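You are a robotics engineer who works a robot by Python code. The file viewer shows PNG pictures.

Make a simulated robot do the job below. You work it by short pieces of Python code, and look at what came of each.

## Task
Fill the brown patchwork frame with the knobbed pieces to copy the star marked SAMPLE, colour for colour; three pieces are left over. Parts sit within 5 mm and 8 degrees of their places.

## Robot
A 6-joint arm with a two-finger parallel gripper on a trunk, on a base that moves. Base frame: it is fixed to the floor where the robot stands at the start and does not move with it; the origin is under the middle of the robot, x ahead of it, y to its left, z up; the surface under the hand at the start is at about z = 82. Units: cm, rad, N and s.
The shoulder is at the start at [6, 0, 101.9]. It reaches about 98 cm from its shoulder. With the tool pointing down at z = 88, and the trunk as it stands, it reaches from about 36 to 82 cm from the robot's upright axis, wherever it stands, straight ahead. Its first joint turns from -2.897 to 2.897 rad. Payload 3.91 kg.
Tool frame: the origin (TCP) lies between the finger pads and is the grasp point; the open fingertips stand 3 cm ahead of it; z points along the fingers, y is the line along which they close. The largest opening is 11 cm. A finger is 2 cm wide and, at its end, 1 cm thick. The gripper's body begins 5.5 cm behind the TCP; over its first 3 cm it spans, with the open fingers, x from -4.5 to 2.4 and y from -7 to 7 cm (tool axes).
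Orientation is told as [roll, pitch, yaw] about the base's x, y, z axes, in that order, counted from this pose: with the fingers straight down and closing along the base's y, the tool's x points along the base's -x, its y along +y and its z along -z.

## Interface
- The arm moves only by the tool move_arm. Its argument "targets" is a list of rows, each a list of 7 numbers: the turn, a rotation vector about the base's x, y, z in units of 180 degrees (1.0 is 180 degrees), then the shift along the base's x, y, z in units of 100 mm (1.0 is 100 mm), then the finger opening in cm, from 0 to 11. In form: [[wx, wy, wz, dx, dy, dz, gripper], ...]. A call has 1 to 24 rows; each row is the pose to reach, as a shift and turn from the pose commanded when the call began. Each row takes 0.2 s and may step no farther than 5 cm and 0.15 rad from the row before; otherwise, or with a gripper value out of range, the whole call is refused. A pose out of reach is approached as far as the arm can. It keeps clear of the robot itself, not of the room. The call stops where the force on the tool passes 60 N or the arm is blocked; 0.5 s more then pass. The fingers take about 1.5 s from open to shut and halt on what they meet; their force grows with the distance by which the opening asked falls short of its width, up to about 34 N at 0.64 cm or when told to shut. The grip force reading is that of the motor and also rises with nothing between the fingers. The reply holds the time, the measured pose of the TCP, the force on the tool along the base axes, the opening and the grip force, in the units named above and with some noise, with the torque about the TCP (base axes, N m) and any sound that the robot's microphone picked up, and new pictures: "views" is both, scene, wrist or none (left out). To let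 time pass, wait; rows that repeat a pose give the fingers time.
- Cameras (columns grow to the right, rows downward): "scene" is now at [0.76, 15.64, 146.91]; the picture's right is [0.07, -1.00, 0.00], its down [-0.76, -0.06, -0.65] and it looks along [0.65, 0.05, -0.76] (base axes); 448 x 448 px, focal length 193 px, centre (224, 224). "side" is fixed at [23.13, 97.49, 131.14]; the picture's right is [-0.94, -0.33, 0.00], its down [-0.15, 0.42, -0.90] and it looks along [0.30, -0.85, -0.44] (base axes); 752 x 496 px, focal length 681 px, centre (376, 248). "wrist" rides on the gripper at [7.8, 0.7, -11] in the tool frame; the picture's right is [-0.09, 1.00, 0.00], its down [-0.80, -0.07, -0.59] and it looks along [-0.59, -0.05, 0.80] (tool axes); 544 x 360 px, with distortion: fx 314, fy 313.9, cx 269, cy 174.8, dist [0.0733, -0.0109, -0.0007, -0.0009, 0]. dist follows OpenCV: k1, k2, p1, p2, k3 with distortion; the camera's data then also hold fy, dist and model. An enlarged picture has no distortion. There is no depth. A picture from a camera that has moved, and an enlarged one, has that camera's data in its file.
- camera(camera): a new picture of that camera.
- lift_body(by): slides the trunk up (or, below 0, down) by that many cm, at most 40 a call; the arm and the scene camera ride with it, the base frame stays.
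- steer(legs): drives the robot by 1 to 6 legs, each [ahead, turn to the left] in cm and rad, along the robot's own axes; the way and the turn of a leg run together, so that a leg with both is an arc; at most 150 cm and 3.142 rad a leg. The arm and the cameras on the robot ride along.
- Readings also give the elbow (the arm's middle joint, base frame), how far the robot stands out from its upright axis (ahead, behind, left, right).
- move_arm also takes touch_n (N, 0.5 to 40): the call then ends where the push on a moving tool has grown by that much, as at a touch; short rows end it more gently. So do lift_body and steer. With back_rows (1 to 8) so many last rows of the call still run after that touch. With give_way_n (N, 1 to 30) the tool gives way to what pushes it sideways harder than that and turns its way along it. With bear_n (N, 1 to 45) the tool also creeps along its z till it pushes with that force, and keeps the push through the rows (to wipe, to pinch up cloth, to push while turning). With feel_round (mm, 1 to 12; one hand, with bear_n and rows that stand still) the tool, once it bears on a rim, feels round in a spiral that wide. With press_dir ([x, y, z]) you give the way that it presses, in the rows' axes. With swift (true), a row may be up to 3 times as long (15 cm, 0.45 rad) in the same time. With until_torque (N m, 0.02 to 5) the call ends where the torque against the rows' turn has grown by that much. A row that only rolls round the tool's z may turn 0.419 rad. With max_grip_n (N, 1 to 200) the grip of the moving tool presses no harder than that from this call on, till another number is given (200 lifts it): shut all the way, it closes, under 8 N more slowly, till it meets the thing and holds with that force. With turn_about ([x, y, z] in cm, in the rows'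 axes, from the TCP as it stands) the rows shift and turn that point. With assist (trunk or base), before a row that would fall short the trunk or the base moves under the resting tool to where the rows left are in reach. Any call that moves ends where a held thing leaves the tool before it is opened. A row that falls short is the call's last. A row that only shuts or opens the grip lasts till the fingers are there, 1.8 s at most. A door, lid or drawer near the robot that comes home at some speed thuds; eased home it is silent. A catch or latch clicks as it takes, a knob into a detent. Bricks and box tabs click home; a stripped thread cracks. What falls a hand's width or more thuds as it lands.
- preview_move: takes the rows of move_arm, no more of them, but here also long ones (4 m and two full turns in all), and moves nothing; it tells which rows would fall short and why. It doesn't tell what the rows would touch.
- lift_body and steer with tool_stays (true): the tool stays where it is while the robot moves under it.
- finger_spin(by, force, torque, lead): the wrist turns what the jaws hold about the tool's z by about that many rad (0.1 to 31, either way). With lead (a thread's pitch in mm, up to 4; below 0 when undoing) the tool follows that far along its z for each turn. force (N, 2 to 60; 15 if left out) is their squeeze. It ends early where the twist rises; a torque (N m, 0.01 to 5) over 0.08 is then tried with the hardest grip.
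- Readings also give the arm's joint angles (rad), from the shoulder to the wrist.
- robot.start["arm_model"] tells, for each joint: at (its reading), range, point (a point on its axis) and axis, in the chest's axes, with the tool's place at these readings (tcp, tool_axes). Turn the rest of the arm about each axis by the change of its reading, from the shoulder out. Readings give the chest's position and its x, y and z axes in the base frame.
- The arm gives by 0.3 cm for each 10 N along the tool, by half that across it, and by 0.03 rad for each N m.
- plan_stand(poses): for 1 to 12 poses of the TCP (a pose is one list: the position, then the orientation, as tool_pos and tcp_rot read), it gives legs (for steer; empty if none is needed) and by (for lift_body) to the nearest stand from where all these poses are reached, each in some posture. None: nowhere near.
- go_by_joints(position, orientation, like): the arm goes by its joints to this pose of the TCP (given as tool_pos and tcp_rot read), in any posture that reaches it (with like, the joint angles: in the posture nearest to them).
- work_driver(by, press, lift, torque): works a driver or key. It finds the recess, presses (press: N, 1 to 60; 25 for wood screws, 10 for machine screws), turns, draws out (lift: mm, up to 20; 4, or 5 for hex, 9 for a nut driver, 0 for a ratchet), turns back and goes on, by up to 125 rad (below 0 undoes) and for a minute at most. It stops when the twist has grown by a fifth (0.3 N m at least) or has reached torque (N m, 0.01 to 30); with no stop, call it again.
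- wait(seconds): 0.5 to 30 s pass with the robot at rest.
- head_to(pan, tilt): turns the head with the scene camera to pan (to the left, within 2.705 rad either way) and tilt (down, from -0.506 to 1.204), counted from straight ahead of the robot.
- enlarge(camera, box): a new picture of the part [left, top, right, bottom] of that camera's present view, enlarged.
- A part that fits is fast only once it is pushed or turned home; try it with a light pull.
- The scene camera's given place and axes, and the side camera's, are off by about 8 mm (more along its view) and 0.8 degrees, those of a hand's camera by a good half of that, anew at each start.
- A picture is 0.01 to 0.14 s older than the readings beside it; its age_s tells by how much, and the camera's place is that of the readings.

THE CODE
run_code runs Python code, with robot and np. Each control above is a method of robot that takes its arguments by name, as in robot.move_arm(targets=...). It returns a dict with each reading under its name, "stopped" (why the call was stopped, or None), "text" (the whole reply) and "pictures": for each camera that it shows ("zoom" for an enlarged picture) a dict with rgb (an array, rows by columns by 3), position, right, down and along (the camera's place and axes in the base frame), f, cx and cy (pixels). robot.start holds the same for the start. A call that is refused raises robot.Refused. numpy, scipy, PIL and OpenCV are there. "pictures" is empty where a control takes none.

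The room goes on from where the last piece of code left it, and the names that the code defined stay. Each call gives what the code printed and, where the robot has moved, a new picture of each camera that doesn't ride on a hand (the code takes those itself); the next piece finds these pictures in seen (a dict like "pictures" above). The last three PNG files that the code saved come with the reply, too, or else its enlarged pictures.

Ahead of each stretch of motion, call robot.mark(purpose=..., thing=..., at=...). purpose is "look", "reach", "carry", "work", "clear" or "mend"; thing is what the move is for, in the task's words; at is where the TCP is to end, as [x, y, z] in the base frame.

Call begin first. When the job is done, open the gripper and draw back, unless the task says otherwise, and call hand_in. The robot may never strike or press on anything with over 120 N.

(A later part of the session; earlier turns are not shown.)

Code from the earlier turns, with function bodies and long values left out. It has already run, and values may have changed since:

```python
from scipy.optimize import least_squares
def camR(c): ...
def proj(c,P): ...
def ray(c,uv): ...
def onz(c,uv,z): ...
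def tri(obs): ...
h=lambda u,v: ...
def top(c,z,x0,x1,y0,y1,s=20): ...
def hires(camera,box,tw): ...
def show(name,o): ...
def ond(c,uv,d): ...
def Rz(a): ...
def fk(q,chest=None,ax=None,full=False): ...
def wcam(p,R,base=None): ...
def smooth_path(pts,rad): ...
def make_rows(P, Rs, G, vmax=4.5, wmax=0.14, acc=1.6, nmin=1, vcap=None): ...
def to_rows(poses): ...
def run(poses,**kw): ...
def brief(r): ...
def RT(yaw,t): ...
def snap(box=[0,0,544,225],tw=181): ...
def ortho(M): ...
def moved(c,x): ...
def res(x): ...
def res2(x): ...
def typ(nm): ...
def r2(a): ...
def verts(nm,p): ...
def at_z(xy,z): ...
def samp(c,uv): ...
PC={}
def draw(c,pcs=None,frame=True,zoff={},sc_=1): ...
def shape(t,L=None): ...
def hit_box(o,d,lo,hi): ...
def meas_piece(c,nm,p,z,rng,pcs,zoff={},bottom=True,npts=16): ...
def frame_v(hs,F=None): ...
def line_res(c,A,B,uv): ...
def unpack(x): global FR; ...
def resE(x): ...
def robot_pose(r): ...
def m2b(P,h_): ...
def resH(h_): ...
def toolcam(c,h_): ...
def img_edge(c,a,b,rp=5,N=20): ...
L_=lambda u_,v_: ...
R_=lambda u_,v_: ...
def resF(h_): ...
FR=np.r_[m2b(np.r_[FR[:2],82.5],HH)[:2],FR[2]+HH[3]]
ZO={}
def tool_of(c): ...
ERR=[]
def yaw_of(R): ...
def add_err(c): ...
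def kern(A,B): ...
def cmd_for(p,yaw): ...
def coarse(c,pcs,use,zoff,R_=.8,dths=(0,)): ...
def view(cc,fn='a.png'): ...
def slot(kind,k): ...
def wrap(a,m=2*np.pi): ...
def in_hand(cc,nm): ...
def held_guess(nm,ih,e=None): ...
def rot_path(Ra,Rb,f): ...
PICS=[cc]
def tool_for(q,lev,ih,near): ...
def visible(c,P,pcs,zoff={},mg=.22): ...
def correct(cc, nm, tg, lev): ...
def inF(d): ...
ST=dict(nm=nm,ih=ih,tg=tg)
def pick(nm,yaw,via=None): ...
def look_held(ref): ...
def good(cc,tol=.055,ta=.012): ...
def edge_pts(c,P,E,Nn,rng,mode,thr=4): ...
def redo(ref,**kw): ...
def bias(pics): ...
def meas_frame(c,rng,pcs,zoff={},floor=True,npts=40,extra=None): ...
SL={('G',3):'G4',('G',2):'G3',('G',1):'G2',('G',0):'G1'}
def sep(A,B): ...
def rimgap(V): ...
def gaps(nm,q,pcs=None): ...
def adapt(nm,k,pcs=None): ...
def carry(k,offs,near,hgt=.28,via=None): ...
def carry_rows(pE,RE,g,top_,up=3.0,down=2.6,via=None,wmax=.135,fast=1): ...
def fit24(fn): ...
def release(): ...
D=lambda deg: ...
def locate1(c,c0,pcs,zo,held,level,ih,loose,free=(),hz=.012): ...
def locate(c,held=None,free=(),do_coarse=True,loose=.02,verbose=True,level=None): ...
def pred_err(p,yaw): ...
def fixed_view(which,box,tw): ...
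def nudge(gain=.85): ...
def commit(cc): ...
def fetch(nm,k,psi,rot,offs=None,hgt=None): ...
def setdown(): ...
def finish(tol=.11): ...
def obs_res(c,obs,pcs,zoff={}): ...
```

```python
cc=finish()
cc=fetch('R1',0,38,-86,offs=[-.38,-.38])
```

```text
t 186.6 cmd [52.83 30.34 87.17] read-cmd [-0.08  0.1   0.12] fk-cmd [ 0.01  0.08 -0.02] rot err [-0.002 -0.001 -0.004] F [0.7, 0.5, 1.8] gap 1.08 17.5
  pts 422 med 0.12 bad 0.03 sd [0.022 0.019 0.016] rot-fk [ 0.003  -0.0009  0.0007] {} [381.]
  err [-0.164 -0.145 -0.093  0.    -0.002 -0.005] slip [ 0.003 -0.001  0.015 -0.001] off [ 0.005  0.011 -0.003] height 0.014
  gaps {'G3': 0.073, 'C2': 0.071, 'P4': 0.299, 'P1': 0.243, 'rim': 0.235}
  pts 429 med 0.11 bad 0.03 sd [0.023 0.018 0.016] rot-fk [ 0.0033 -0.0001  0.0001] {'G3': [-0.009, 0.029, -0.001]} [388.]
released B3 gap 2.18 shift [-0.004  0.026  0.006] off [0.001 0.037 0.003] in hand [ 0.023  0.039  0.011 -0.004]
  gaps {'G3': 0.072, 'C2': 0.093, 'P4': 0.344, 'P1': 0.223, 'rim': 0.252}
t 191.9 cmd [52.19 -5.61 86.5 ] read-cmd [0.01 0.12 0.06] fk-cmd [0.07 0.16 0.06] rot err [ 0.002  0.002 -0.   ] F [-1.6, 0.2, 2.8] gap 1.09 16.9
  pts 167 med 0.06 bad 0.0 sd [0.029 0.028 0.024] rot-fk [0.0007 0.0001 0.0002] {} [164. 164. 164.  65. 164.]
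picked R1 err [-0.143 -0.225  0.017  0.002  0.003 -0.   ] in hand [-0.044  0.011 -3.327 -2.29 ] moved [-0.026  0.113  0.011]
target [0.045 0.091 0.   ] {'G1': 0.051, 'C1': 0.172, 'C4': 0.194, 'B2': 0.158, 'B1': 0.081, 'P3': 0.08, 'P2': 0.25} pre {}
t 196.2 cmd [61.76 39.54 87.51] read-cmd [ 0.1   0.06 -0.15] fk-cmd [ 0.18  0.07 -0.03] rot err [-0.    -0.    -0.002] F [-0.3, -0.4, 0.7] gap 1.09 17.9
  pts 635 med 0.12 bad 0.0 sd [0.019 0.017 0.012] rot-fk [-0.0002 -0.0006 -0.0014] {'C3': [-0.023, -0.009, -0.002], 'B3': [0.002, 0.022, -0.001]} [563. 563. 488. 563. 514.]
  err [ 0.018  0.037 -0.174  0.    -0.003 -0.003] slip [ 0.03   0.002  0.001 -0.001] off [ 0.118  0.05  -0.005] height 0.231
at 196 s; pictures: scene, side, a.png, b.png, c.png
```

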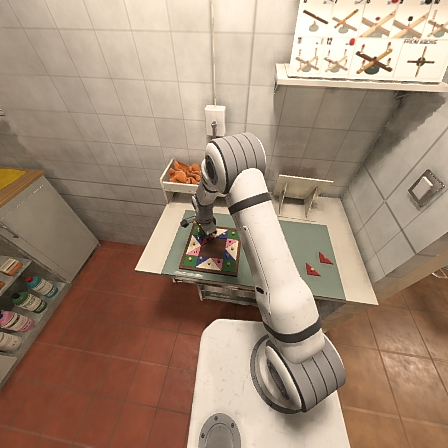

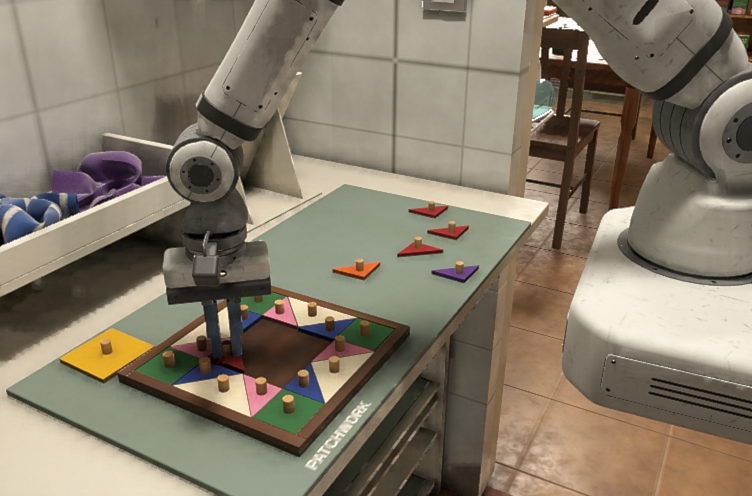

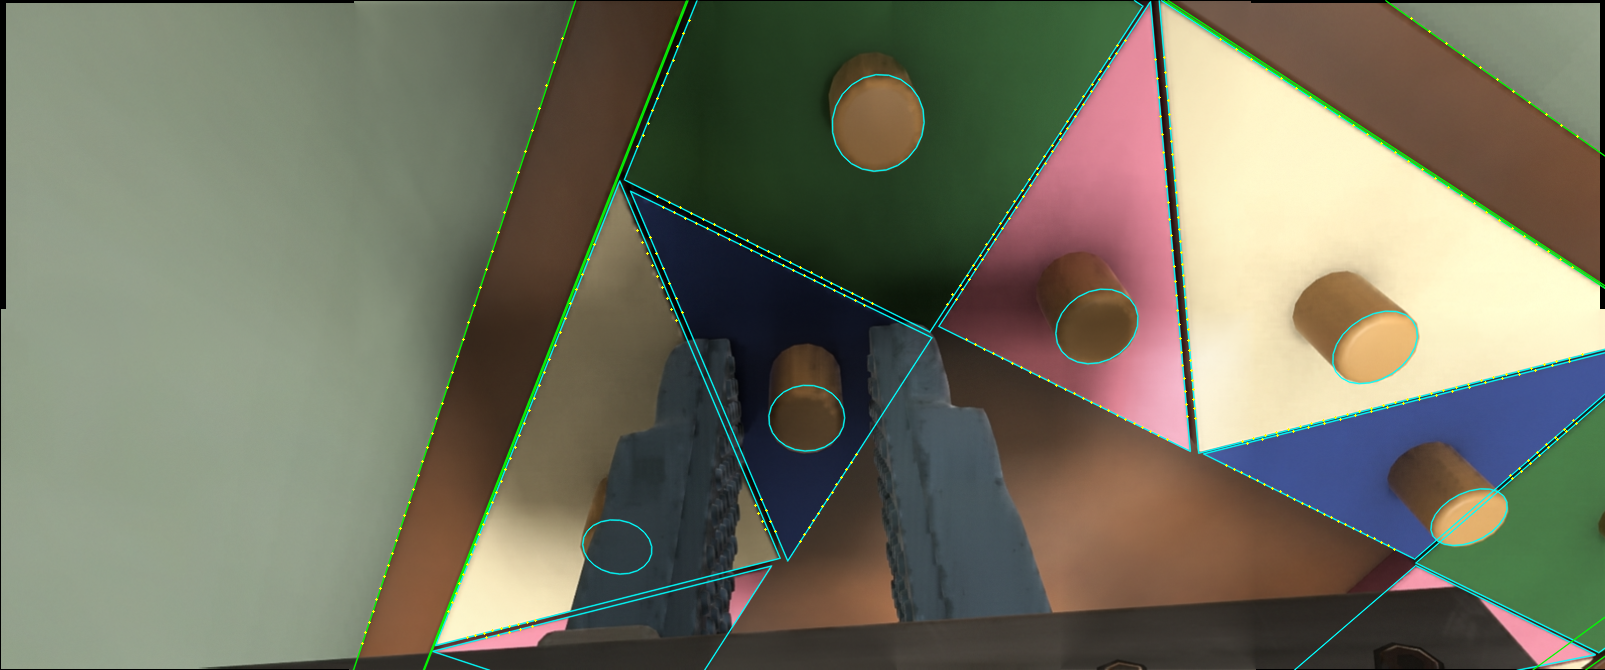

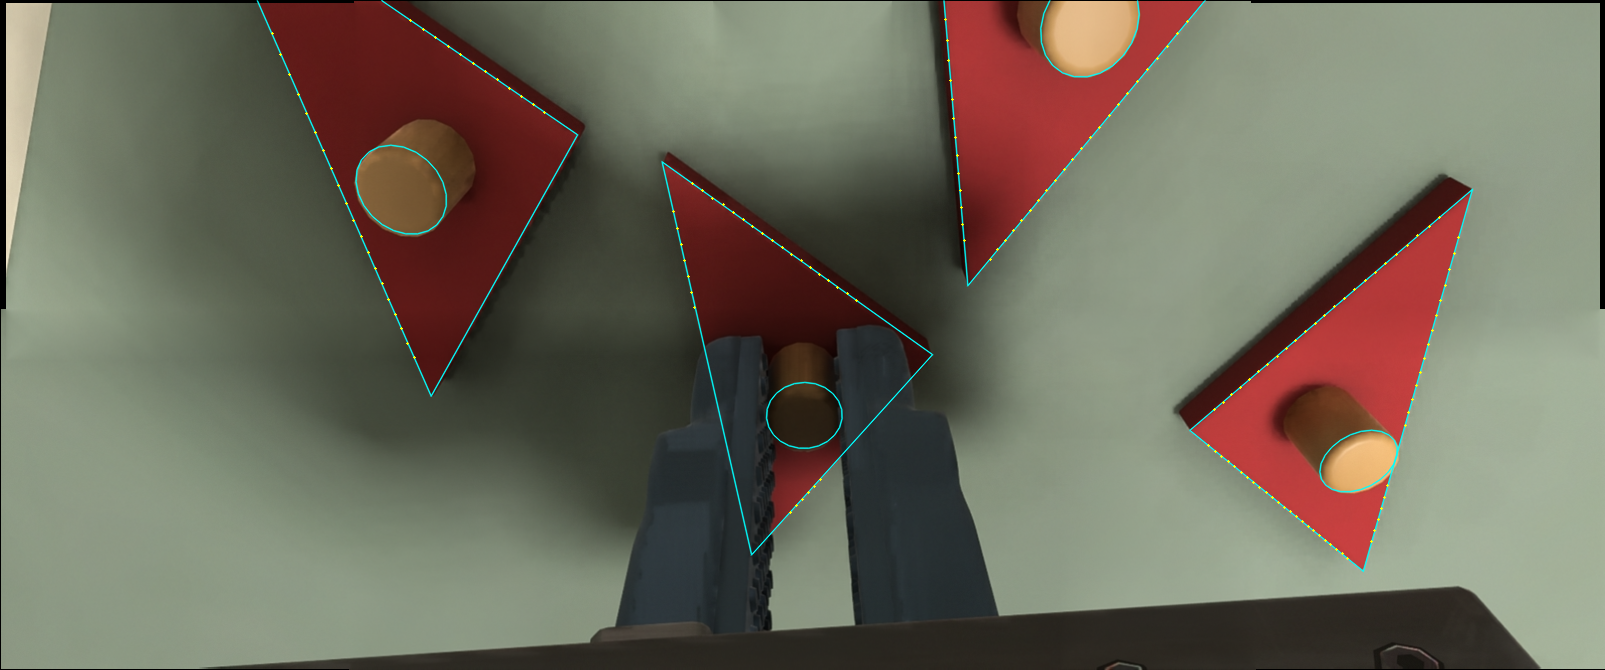

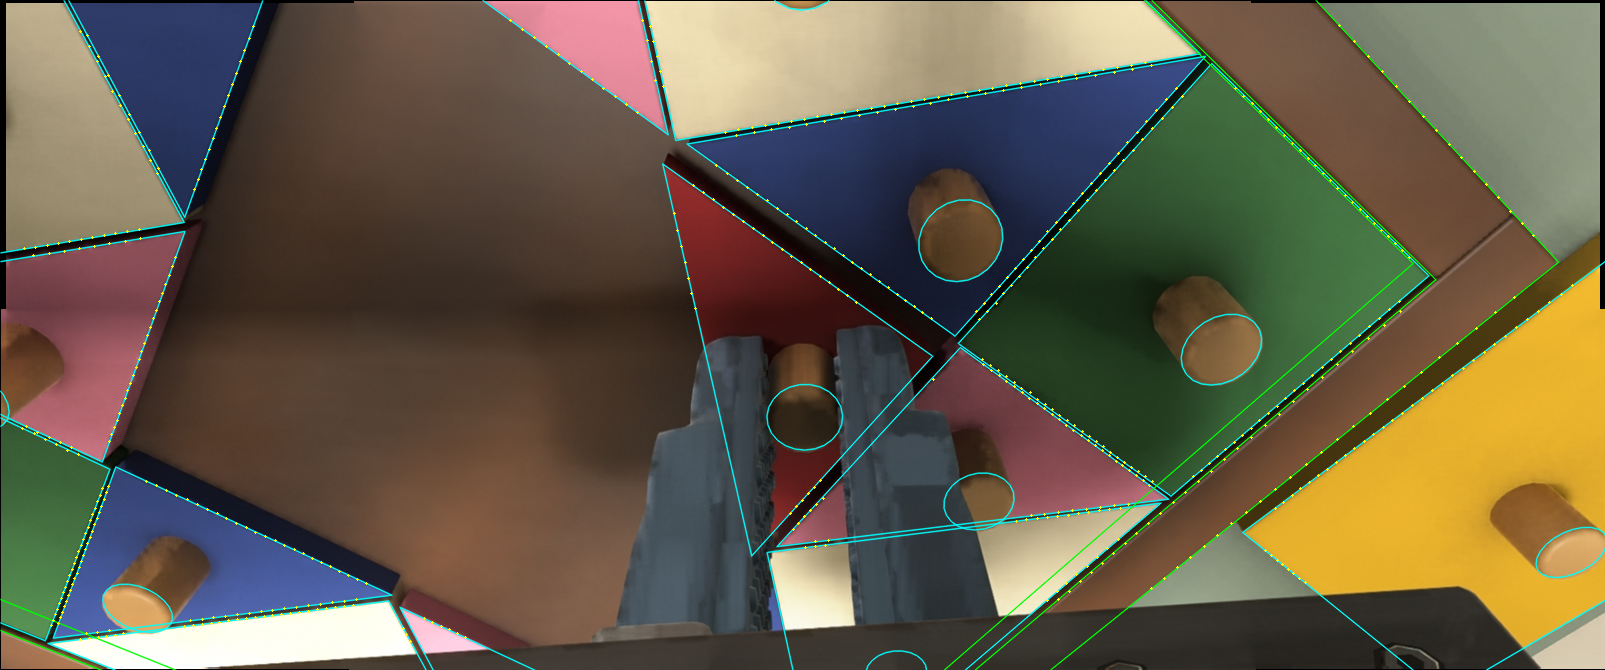

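```python
cc=finish()
cc=fetch('R2',2,-48,93,offs=[-.38,-.38])
```

```text
t 197.1 cmd [62.11 39.85 87.28] read-cmd [ 0.09 -0.16 -0.06] fk-cmd [ 0.1   0.   -0.02] rot err [ 0.    -0.001  0.003] F [1.1, -1.3, -0.3] gap 1.09 17.2
  pts 606 med 0.08 bad 0.01 sd [0.019 0.016 0.012] rot-fk [ 0.0004 -0.0008 -0.0018] {} [542.]
  err [-0.028 -0.028 -0.188  0.    -0.002  0.001] slip [ 0.029  0.     0.004 -0.002] off [ 0.003 -0.036  0.003] height -0.008
  gaps {'G1': 0.054, 'C1': 0.155, 'C4': 0.23, 'B2': 0.14, 'B1': 0.123, 'P3': 0.087, 'P2': 0.227}
  pts 614 med 0.09 bad 0.0 sd [0.019 0.017 0.012] rot-fk [ 0.0007 -0.0017 -0.0017] {} [551.]
released R1 gap 2.2 shift [-0.01   0.024 -0.003] off [-0.006 -0.012 -0.   ] in hand [ 0.014 -0.011  0.043 -0.005]
  gaps {'G1': 0.051, 'C1': 0.185, 'C4': 0.202, 'B2': 0.154, 'B1': 0.086, 'P3': 0.105, 'P2': 0.252}
t 203.4 cmd [ 51.11 -12.22  86.5 ] read-cmd [ 0.03 -0.13  0.11] fk-cmd [ 0.14 -0.13  0.11] rot err [-0.001 -0.     0.001] F [-0.6, 0.9, 3.3] gap 1.09 16.6
numpy/_core/fromnumeric.py:3860: RuntimeWarning: Mean of empty slice.
  return _methods._mean(a, axis=axis, dtype=dtype,
numpy/_core/_methods.py:144: RuntimeWarning: invalid value encountered in scalar divide
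  ret = ret.dtype.type(ret / rcount)
  pts 33 med 0.09 bad 0.0 sd [0.088 0.092 0.144] rot-fk [-0.0002 -0.0002 -0.0001] {} [12.  0.  0. 32. 32.]
picked R2 err [-0.134 -0.289  0.034 -0.001 -0.001  0.003] in hand [-0.203 -0.003 -3.342 -0.761] moved [-0.141 -0.032  0.021]
target [-0.021  0.146  0.   ] {'G3': 0.201, 'C3': 0.135, 'C2': 0.3, 'P4': 0.286, 'P1': 0.08, 'B4': 0.149, 'B3': 0.079} pre {}
t 207.9 cmd [53.74 34.01 87.52] read-cmd [-0.08  0.05 -0.11] fk-cmd [-0.05  0.11 -0.14] rot err [-0.     0.002  0.003] F [-0.3, 0.1, 0.1] gap 1.09 17.2
  pts 662 med 0.14 bad 0.0 sd [0.018 0.016 0.013] rot-fk [ 0.0019  0.0011 -0.0006] {'G3': [0.012, 0.022, 0.001], 'G4': [0.044, -0.003, 0.001]} [598. 597. 598. 598. 598.]
  err [-0.231 -0.145 -0.221  0.002  0.003  0.   ] slip [-0.01  -0.003  0.007  0.001] off [-0.113 -0.006  0.002] height 0.18
at 208 s; pictures: scene, side, a.png, b.png, c.png
```

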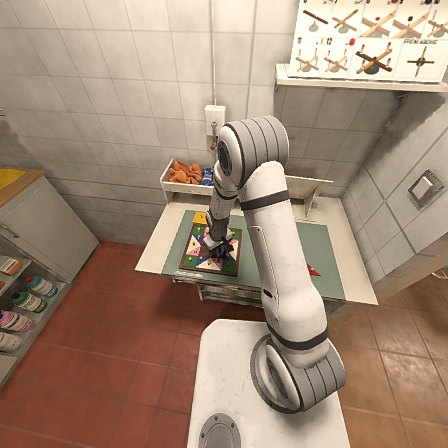

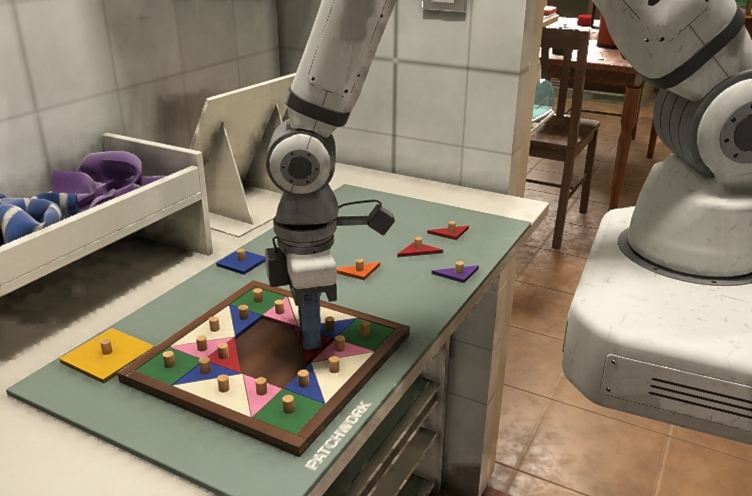

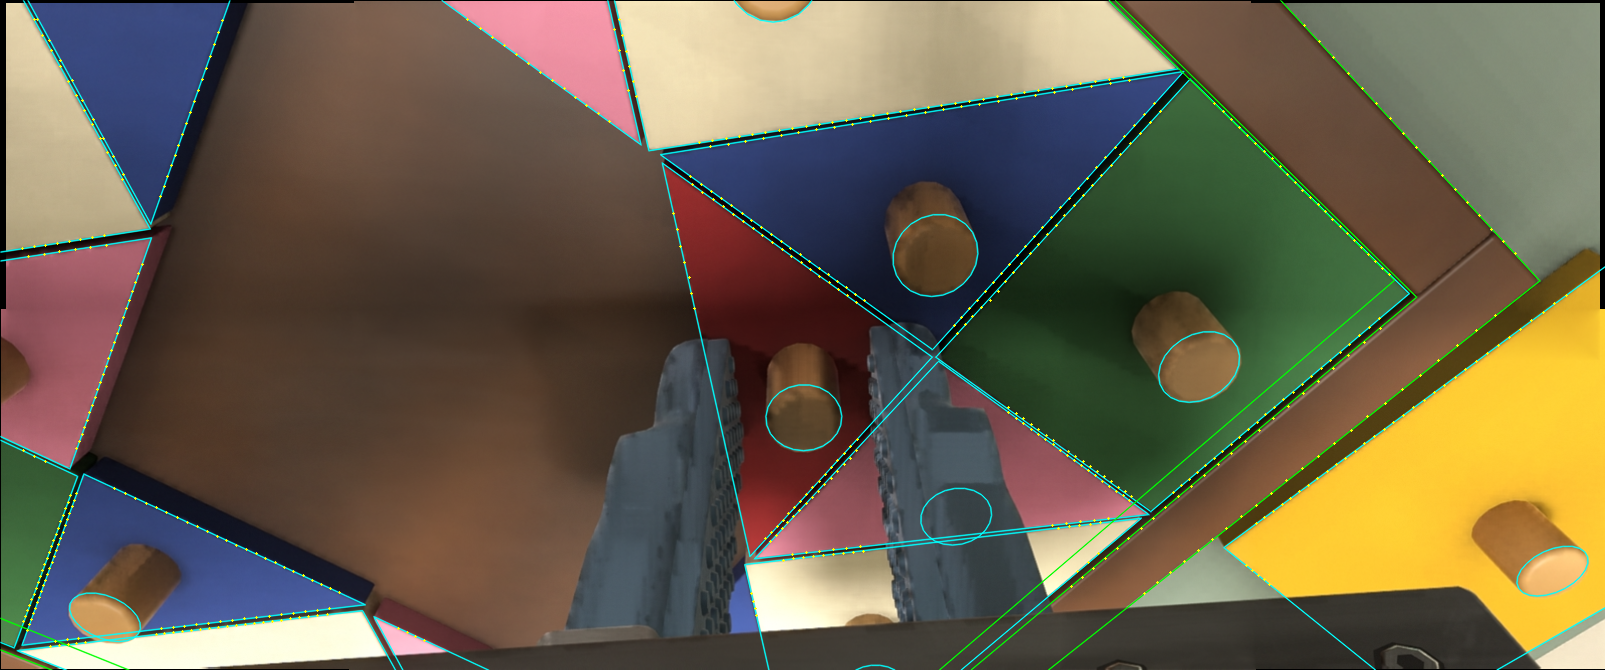

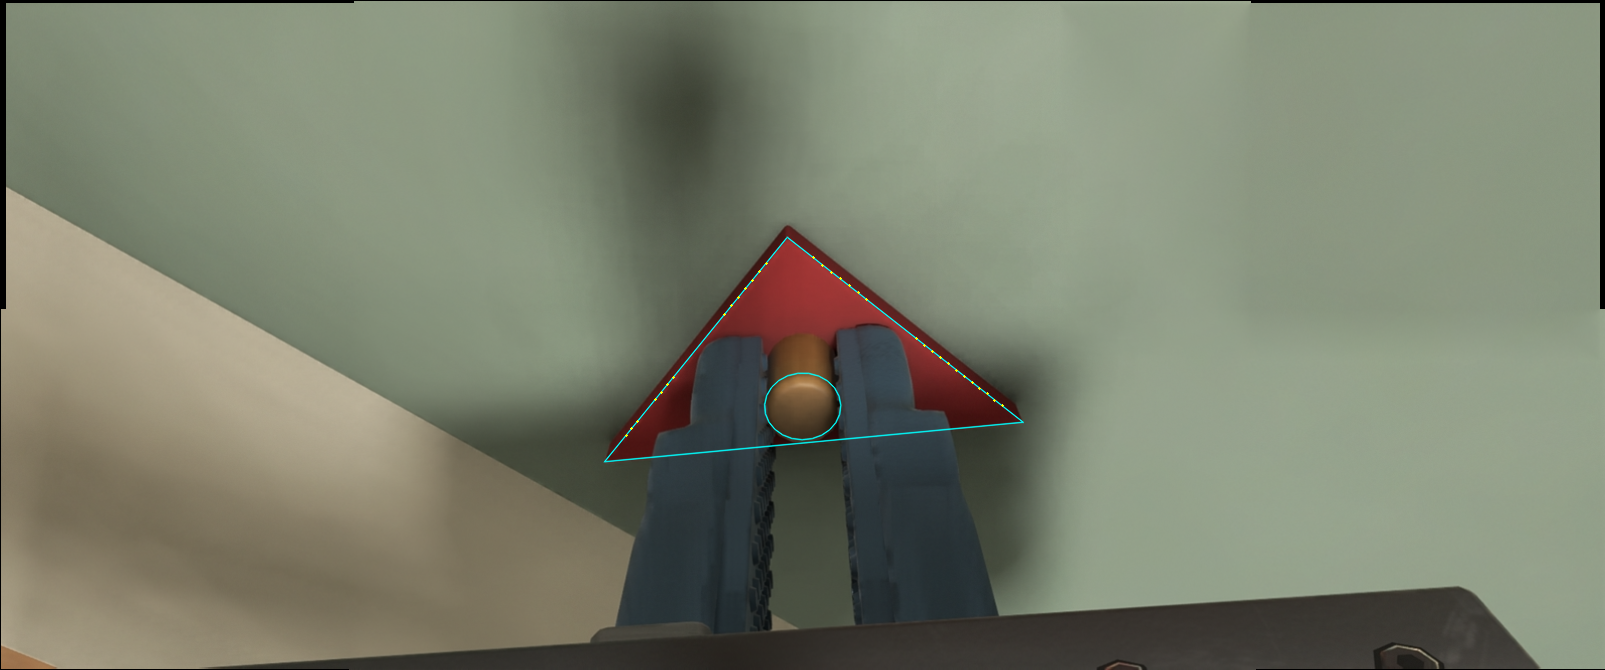

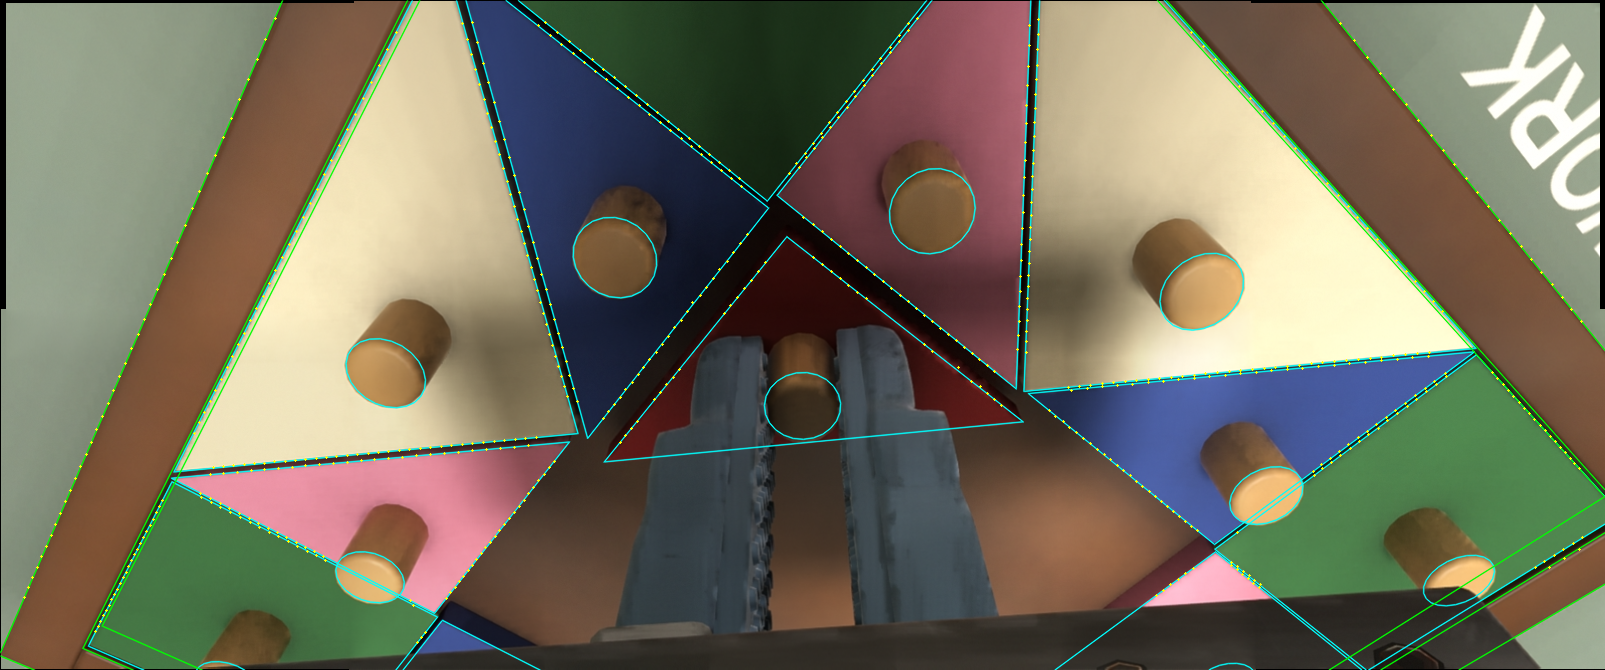

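```python
def adapt(nm,k,pcs=None):
    pcs={**PC,**(pcs or {})};t0=ST['tg0'];kind=nm[0]
    nb_=lambda kd,j:verts(SL[(kd,j%4)],pcs[SL[(kd,j%4)]])
    def f(d):
        V=verts(nm,t0+np.r_[d,0])
        if kind=='R': e=[sep(V,nb_('P',k))-.055,sep(V,nb_('B',k+1))-.055,3*min(0,sep(V,nb_('G',k))-.04)]
        elif kind=='Y': e=[sep(V,nb_('R',0))-sep(V,nb_('R',2)),sep(V,nb_('R',1))-sep(V,nb_('R',3))]
        return np.r_[e,.1*d]
    d=least_squares(f,np.zeros(2)).x;return t0+np.r_[d,0]
del ERR[-2]   # that picture had no fixed thing in view
cc=finish()
cc=fetch('R4',1,45,1.5,offs=[-.22,-.22],hgt=.9)
```

```text
t 208.6 cmd [53.34 33.66 87.32] read-cmd [ 0.05  0.13 -0.  ] fk-cmd [0.01 0.18 0.01] rot err [-0.     0.002  0.005] F [-0.3, 0.3, -0.5] gap 1.09 17.2
  pts 651 med 0.14 bad 0.0 sd [0.018 0.018 0.013] rot-fk [ 0.0024  0.0006 -0.002 ] {'G4': [0.02, -0.002, 0.0]} [596.]
  err [-0.101 -0.079 -0.101  0.002  0.002  0.003] slip [ 0.005 -0.004 -0.032  0.001] off [0.079 0.096 0.003] height 0.067
  gaps {'G3': 0.237, 'C3': 0.166, 'C2': 0.349, 'P1': 0.121, 'B4': 0.186, 'B3': 0.154}
  pts 619 med 0.13 bad 0.0 sd [0.018 0.019 0.014] rot-fk [ 0.0023  0.0008 -0.0001] {} [577.]
released R2 gap 2.2 shift [-0.026 -0.031 -0.001] off [0.052 0.065 0.002] in hand [-0.039  0.004 -0.067  0.   ]
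  gaps {'G3': 0.202, 'C3': 0.14, 'C2': 0.323, 'P4': 0.34, 'P1': 0.097, 'B4': 0.16, 'B3': 0.125}
t 213.7 cmd [45.68 -4.6  86.47] read-cmd [ 0.03 -0.03  0.16] fk-cmd [ 0.1  -0.11  0.13] rot err [0.    0.005 0.004] F [-1.7, -0.2, 4.2] gap 1.09 18.4
  pts 68 med 0.1 bad 0.04 sd [0.042 0.051 0.048] rot-fk [ 0.0005  0.0005 -0.0006] {} [62. 60. 27. 62. 62.]
picked R4 err [-0.138 -0.395  0.023 -0.     0.004  0.005] in hand [ 0.019  0.013 -3.306 -2.397] moved [ 0.033 -0.079 -0.012]
target [-0.087  0.048  0.   ] {'G2': 0.038, 'C3': 0.141, 'C4': 0.165, 'B1': 0.152, 'P1': 0.217, 'B4': 0.056, 'P2': 0.073, 'R1': 0.321, 'R2': 0.188} pre {'G2': 0.259, 'C3': 0.266, 'C4': 0.286, 'B1': 0.34, 'P1': 0.224, 'B4': 0.276, 'P2': 0.292, 'R1': 0.321, 'R2': 0.056}
t 217.8 cmd [54.47 41.01 88.14] read-cmd [ 0.12 -0.05 -0.01] fk-cmd [ 0.11 -0.08  0.01] rot err [0.    0.003 0.002] F [0.4, -0.1, -0.7] gap 1.09 18.7
  pts 686 med 0.1 bad 0.04 sd [0.015 0.018 0.012] rot-fk [0.0012 0.0007 0.0006] {'C1': [0.008, 0.026, 0.001], 'B4': [-0.01, -0.021, -0.001]} [613. 613. 614. 613. 602.]
  err [-0.027 -0.233 -0.087  0.     0.002 -0.   ] slip [ 0.005  0.004 -0.002  0.001] off [ 0.093 -0.039  0.002] height 0.966
at 218 s; pictures: scene, side, a.png, b.png, c.png
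```

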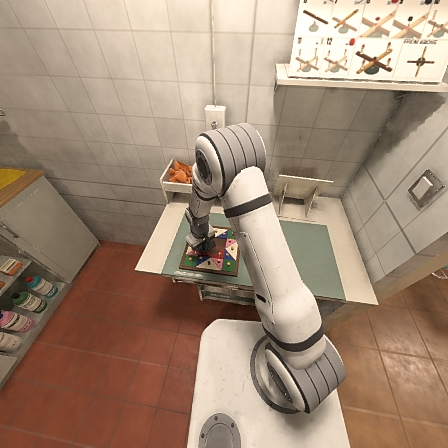

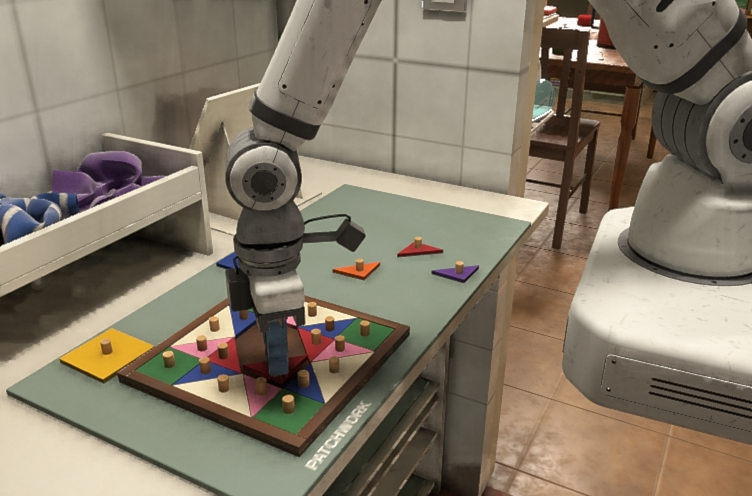

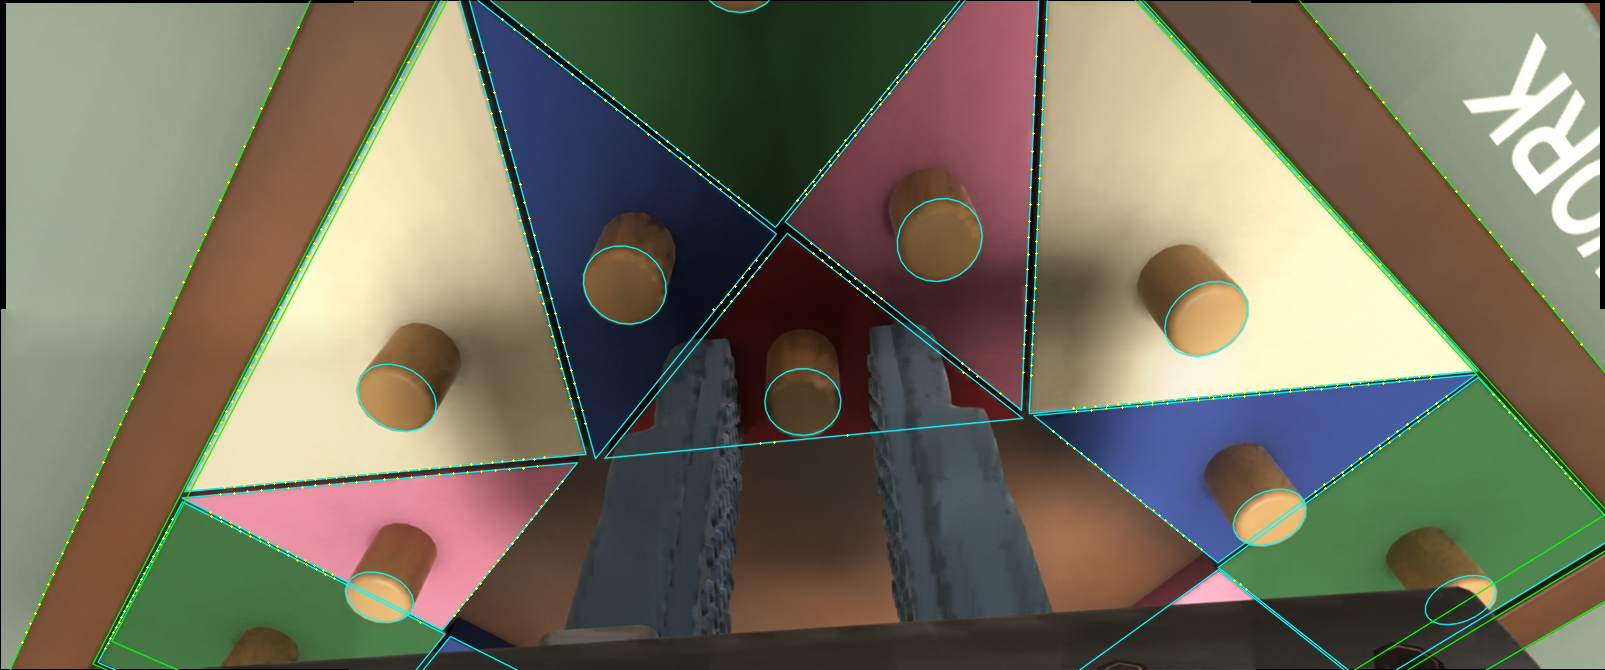

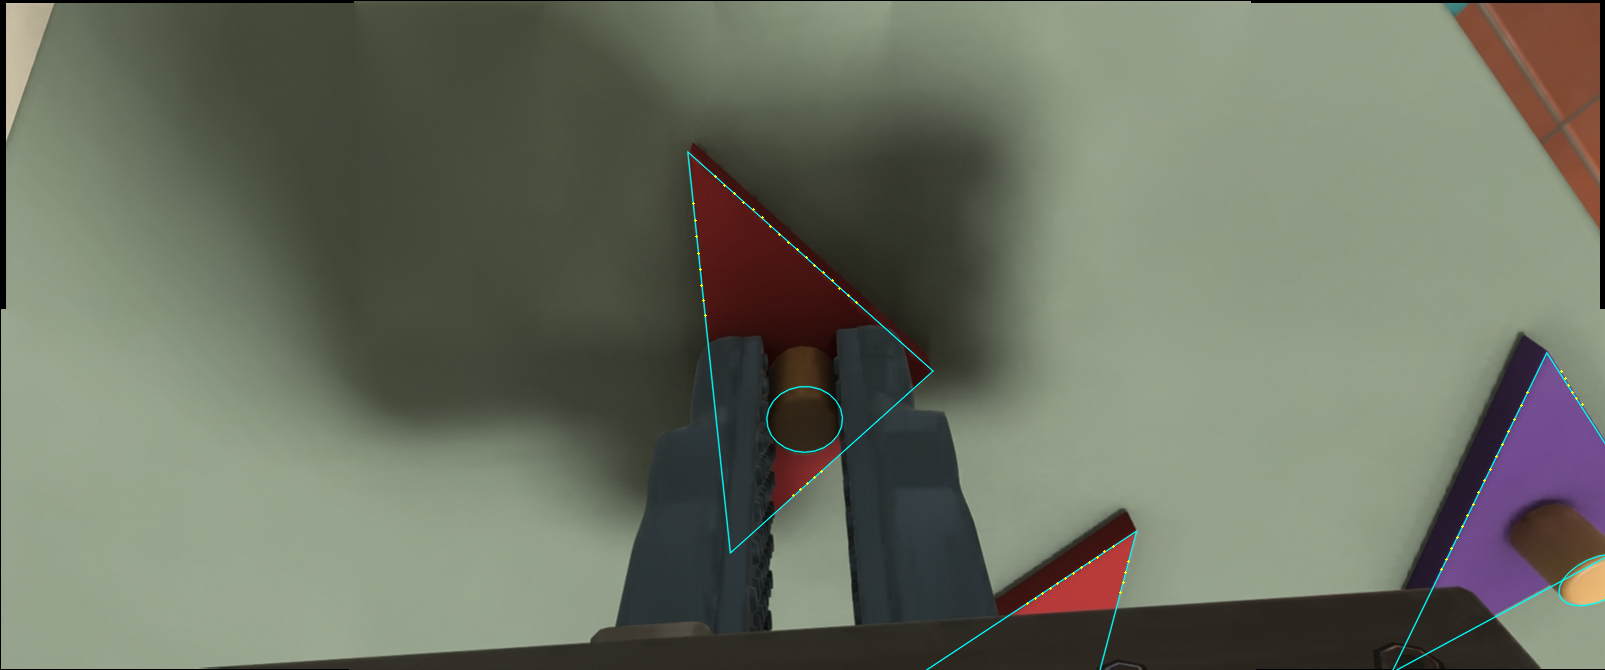

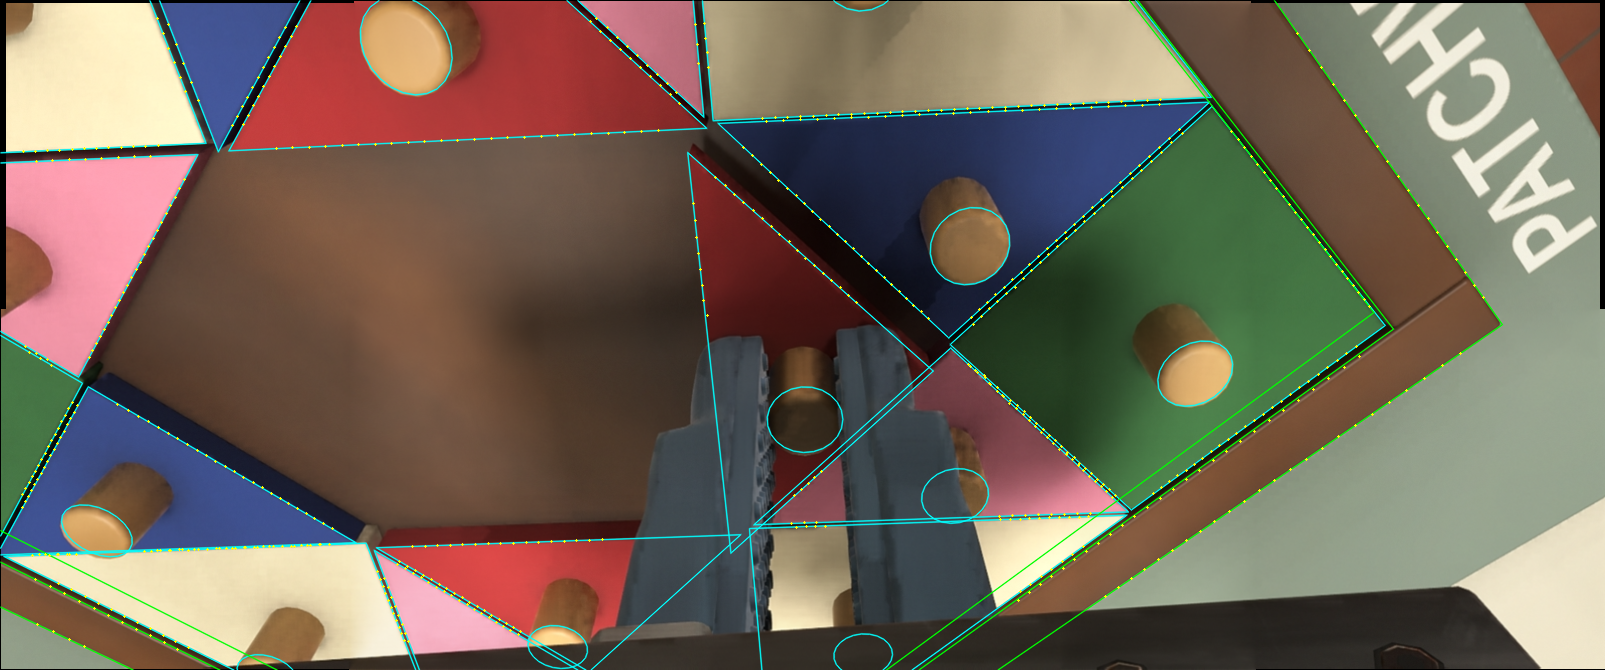

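```python
def best_offs(nm,tg,lim=.5):
    nbs=[verts(k,PC[k]) for k in ZO if k!=nm and np.linalg.norm(PC[k][:2]-tg[:2])<11];best=[]
    for a in np.arange(-lim,lim+.001,.025):
        for b in np.arange(-lim,lim+.001,.025):
            V=verts(nm,tg+[a,b,0]);g=min(sep(V,U) for U in nbs);best.append((g-.08*np.hypot(a,b),g,a,b))
    s_,g,a,b=max(best);print('way in: clearance',round(g,3),inF(np.array([a,b,0])));return np.array([a,b,0])
commit(PICS[-1]);ST['tg']=adapt('R4',1);ST['offs']=best_offs('R4',ST['tg'])
cc=finish()
ST['tg0']=slot('R',3);tg3=adapt('R3',3);o3=best_offs('R3',tg3);offs=r2(-FR[2]-3*np.pi/2)@o3[:2]
cc=fetch('R3',3,42,4.4,offs=offs,hgt=.9)
SL[('R',3)]='R3';keep=ST['tg0'];ST['tg0']=slot('Y',0);ty_=adapt('Y',0,{'R3':ST['tg']});ST['tg0']=keep
print('yellow to come',inF(ty_-slot('Y',0)),gaps('Y',ty_))
```

```text
way in: clearance 0.191 [ 0.353 -0.146  0.   ]
t 219.1 cmd [54.24 41.27 87.21] read-cmd [0.05 0.05 0.04] fk-cmd [0.11 0.02 0.02] rot err [0.    0.003 0.004] F [0.5, 0.8, 1.1] gap 1.09 18.0
  pts 585 med 0.07 bad 0.04 sd [0.016 0.017 0.011] rot-fk [ 0.0006  0.0029 -0.001 ] {'B2': [0.003, 0.026, 0.0]} [533.]
  err [-0.057 -0.219 -0.138  0.001  0.002  0.001] slip [ 0.018 -0.005  0.003 -0.002] off [ 0.027 -0.009 -0.002] height -0.016
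  gaps {'G2': 0.039, 'C3': 0.166, 'C4': 0.187, 'B1': 0.149, 'P1': 0.202, 'B4': 0.088, 'P2': 0.104, 'R1': 0.332, 'R2': 0.172}
  pts 580 med 0.08 bad 0.03 sd [0.016 0.017 0.012] rot-fk [ 0.0022  0.001  -0.0019] {} [532.]
released R4 gap 2.18 shift [-0.021 -0.017 -0.004] off [ 0.006 -0.026 -0.006] in hand [ 0.005  0.009  0.027 -0.006]
  gaps {'G2': 0.048, 'C3': 0.133, 'C4': 0.226, 'B1': 0.18, 'P1': 0.224, 'B4': 0.065, 'P2': 0.121, 'R2': 0.193}
way in: clearance 0.19 [-0.298  0.433  0.   ]
t 223.7 cmd [49.25  3.1  86.51] read-cmd [-0.05  0.2  -0.01] fk-cmd [0.06 0.27 0.09] rot err [0.001 0.001 0.003] F [-0.6, 0.0, 7.2] gap 1.13 18.8
  pts 68 med 0.06 bad 0.01 sd [0.038 0.035 0.035] rot-fk [ 0.0007 -0.     -0.0001] {} [31. 27. 65. 28. 11.]
picked R3 err [-0.177 -0.032  0.017  0.002  0.001  0.005] in hand [-0.08  -0.022 -3.336  0.778] moved [-0.086  0.198  0.021]
target [ 0.128 -0.107  0.   ] {'G4': 0.05, 'C1': 0.161, 'C2': 0.226, 'B2': 0.056, 'P4': 0.056, 'B3': 0.319} pre {'C1': 0.239, 'P3': 0.299, 'B3': 0.27, 'R1': 0.19, 'R2': 0.193}
t 227.0 cmd [60.84 32.57 88.17] read-cmd [0.09 0.17 0.02] fk-cmd [ 0.07  0.12 -0.02] rot err [ 0.002  0.005 -0.003] F [0.2, -1.0, -1.2] gap 1.12 18.6
  pts 639 med 0.11 bad 0.02 sd [0.021 0.017 0.013] rot-fk [ 0.0013 -0.0001 -0.0002] {'G4': [-0.039, 0.005, -0.001], 'B2': [0.012, -0.034, -0.001]} [561. 562. 554. 563. 529.]
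  err [-0.041 -0.069 -0.083  0.003  0.005 -0.001] slip [ 0.014 -0.004 -0.022 -0.002] off [ 0.065  0.103 -0.003] height 0.946
yellow to come [0.119 0.034 0.   ] {'C1': 0.012, 'C3': 0.238, 'C4': 0.217, 'C2': 0.254, 'B2': 0.187, 'B1': 0.193, 'P3': 0.192, 'P4': 0.268, 'P1': 0.296, 'P2': 0.332, 'B3': 0.115, 'R1': 0.126, 'R2': 0.125, 'R4': 0.255}
at 227 s; pictures: scene, side, a.png, b.png, c.png
```

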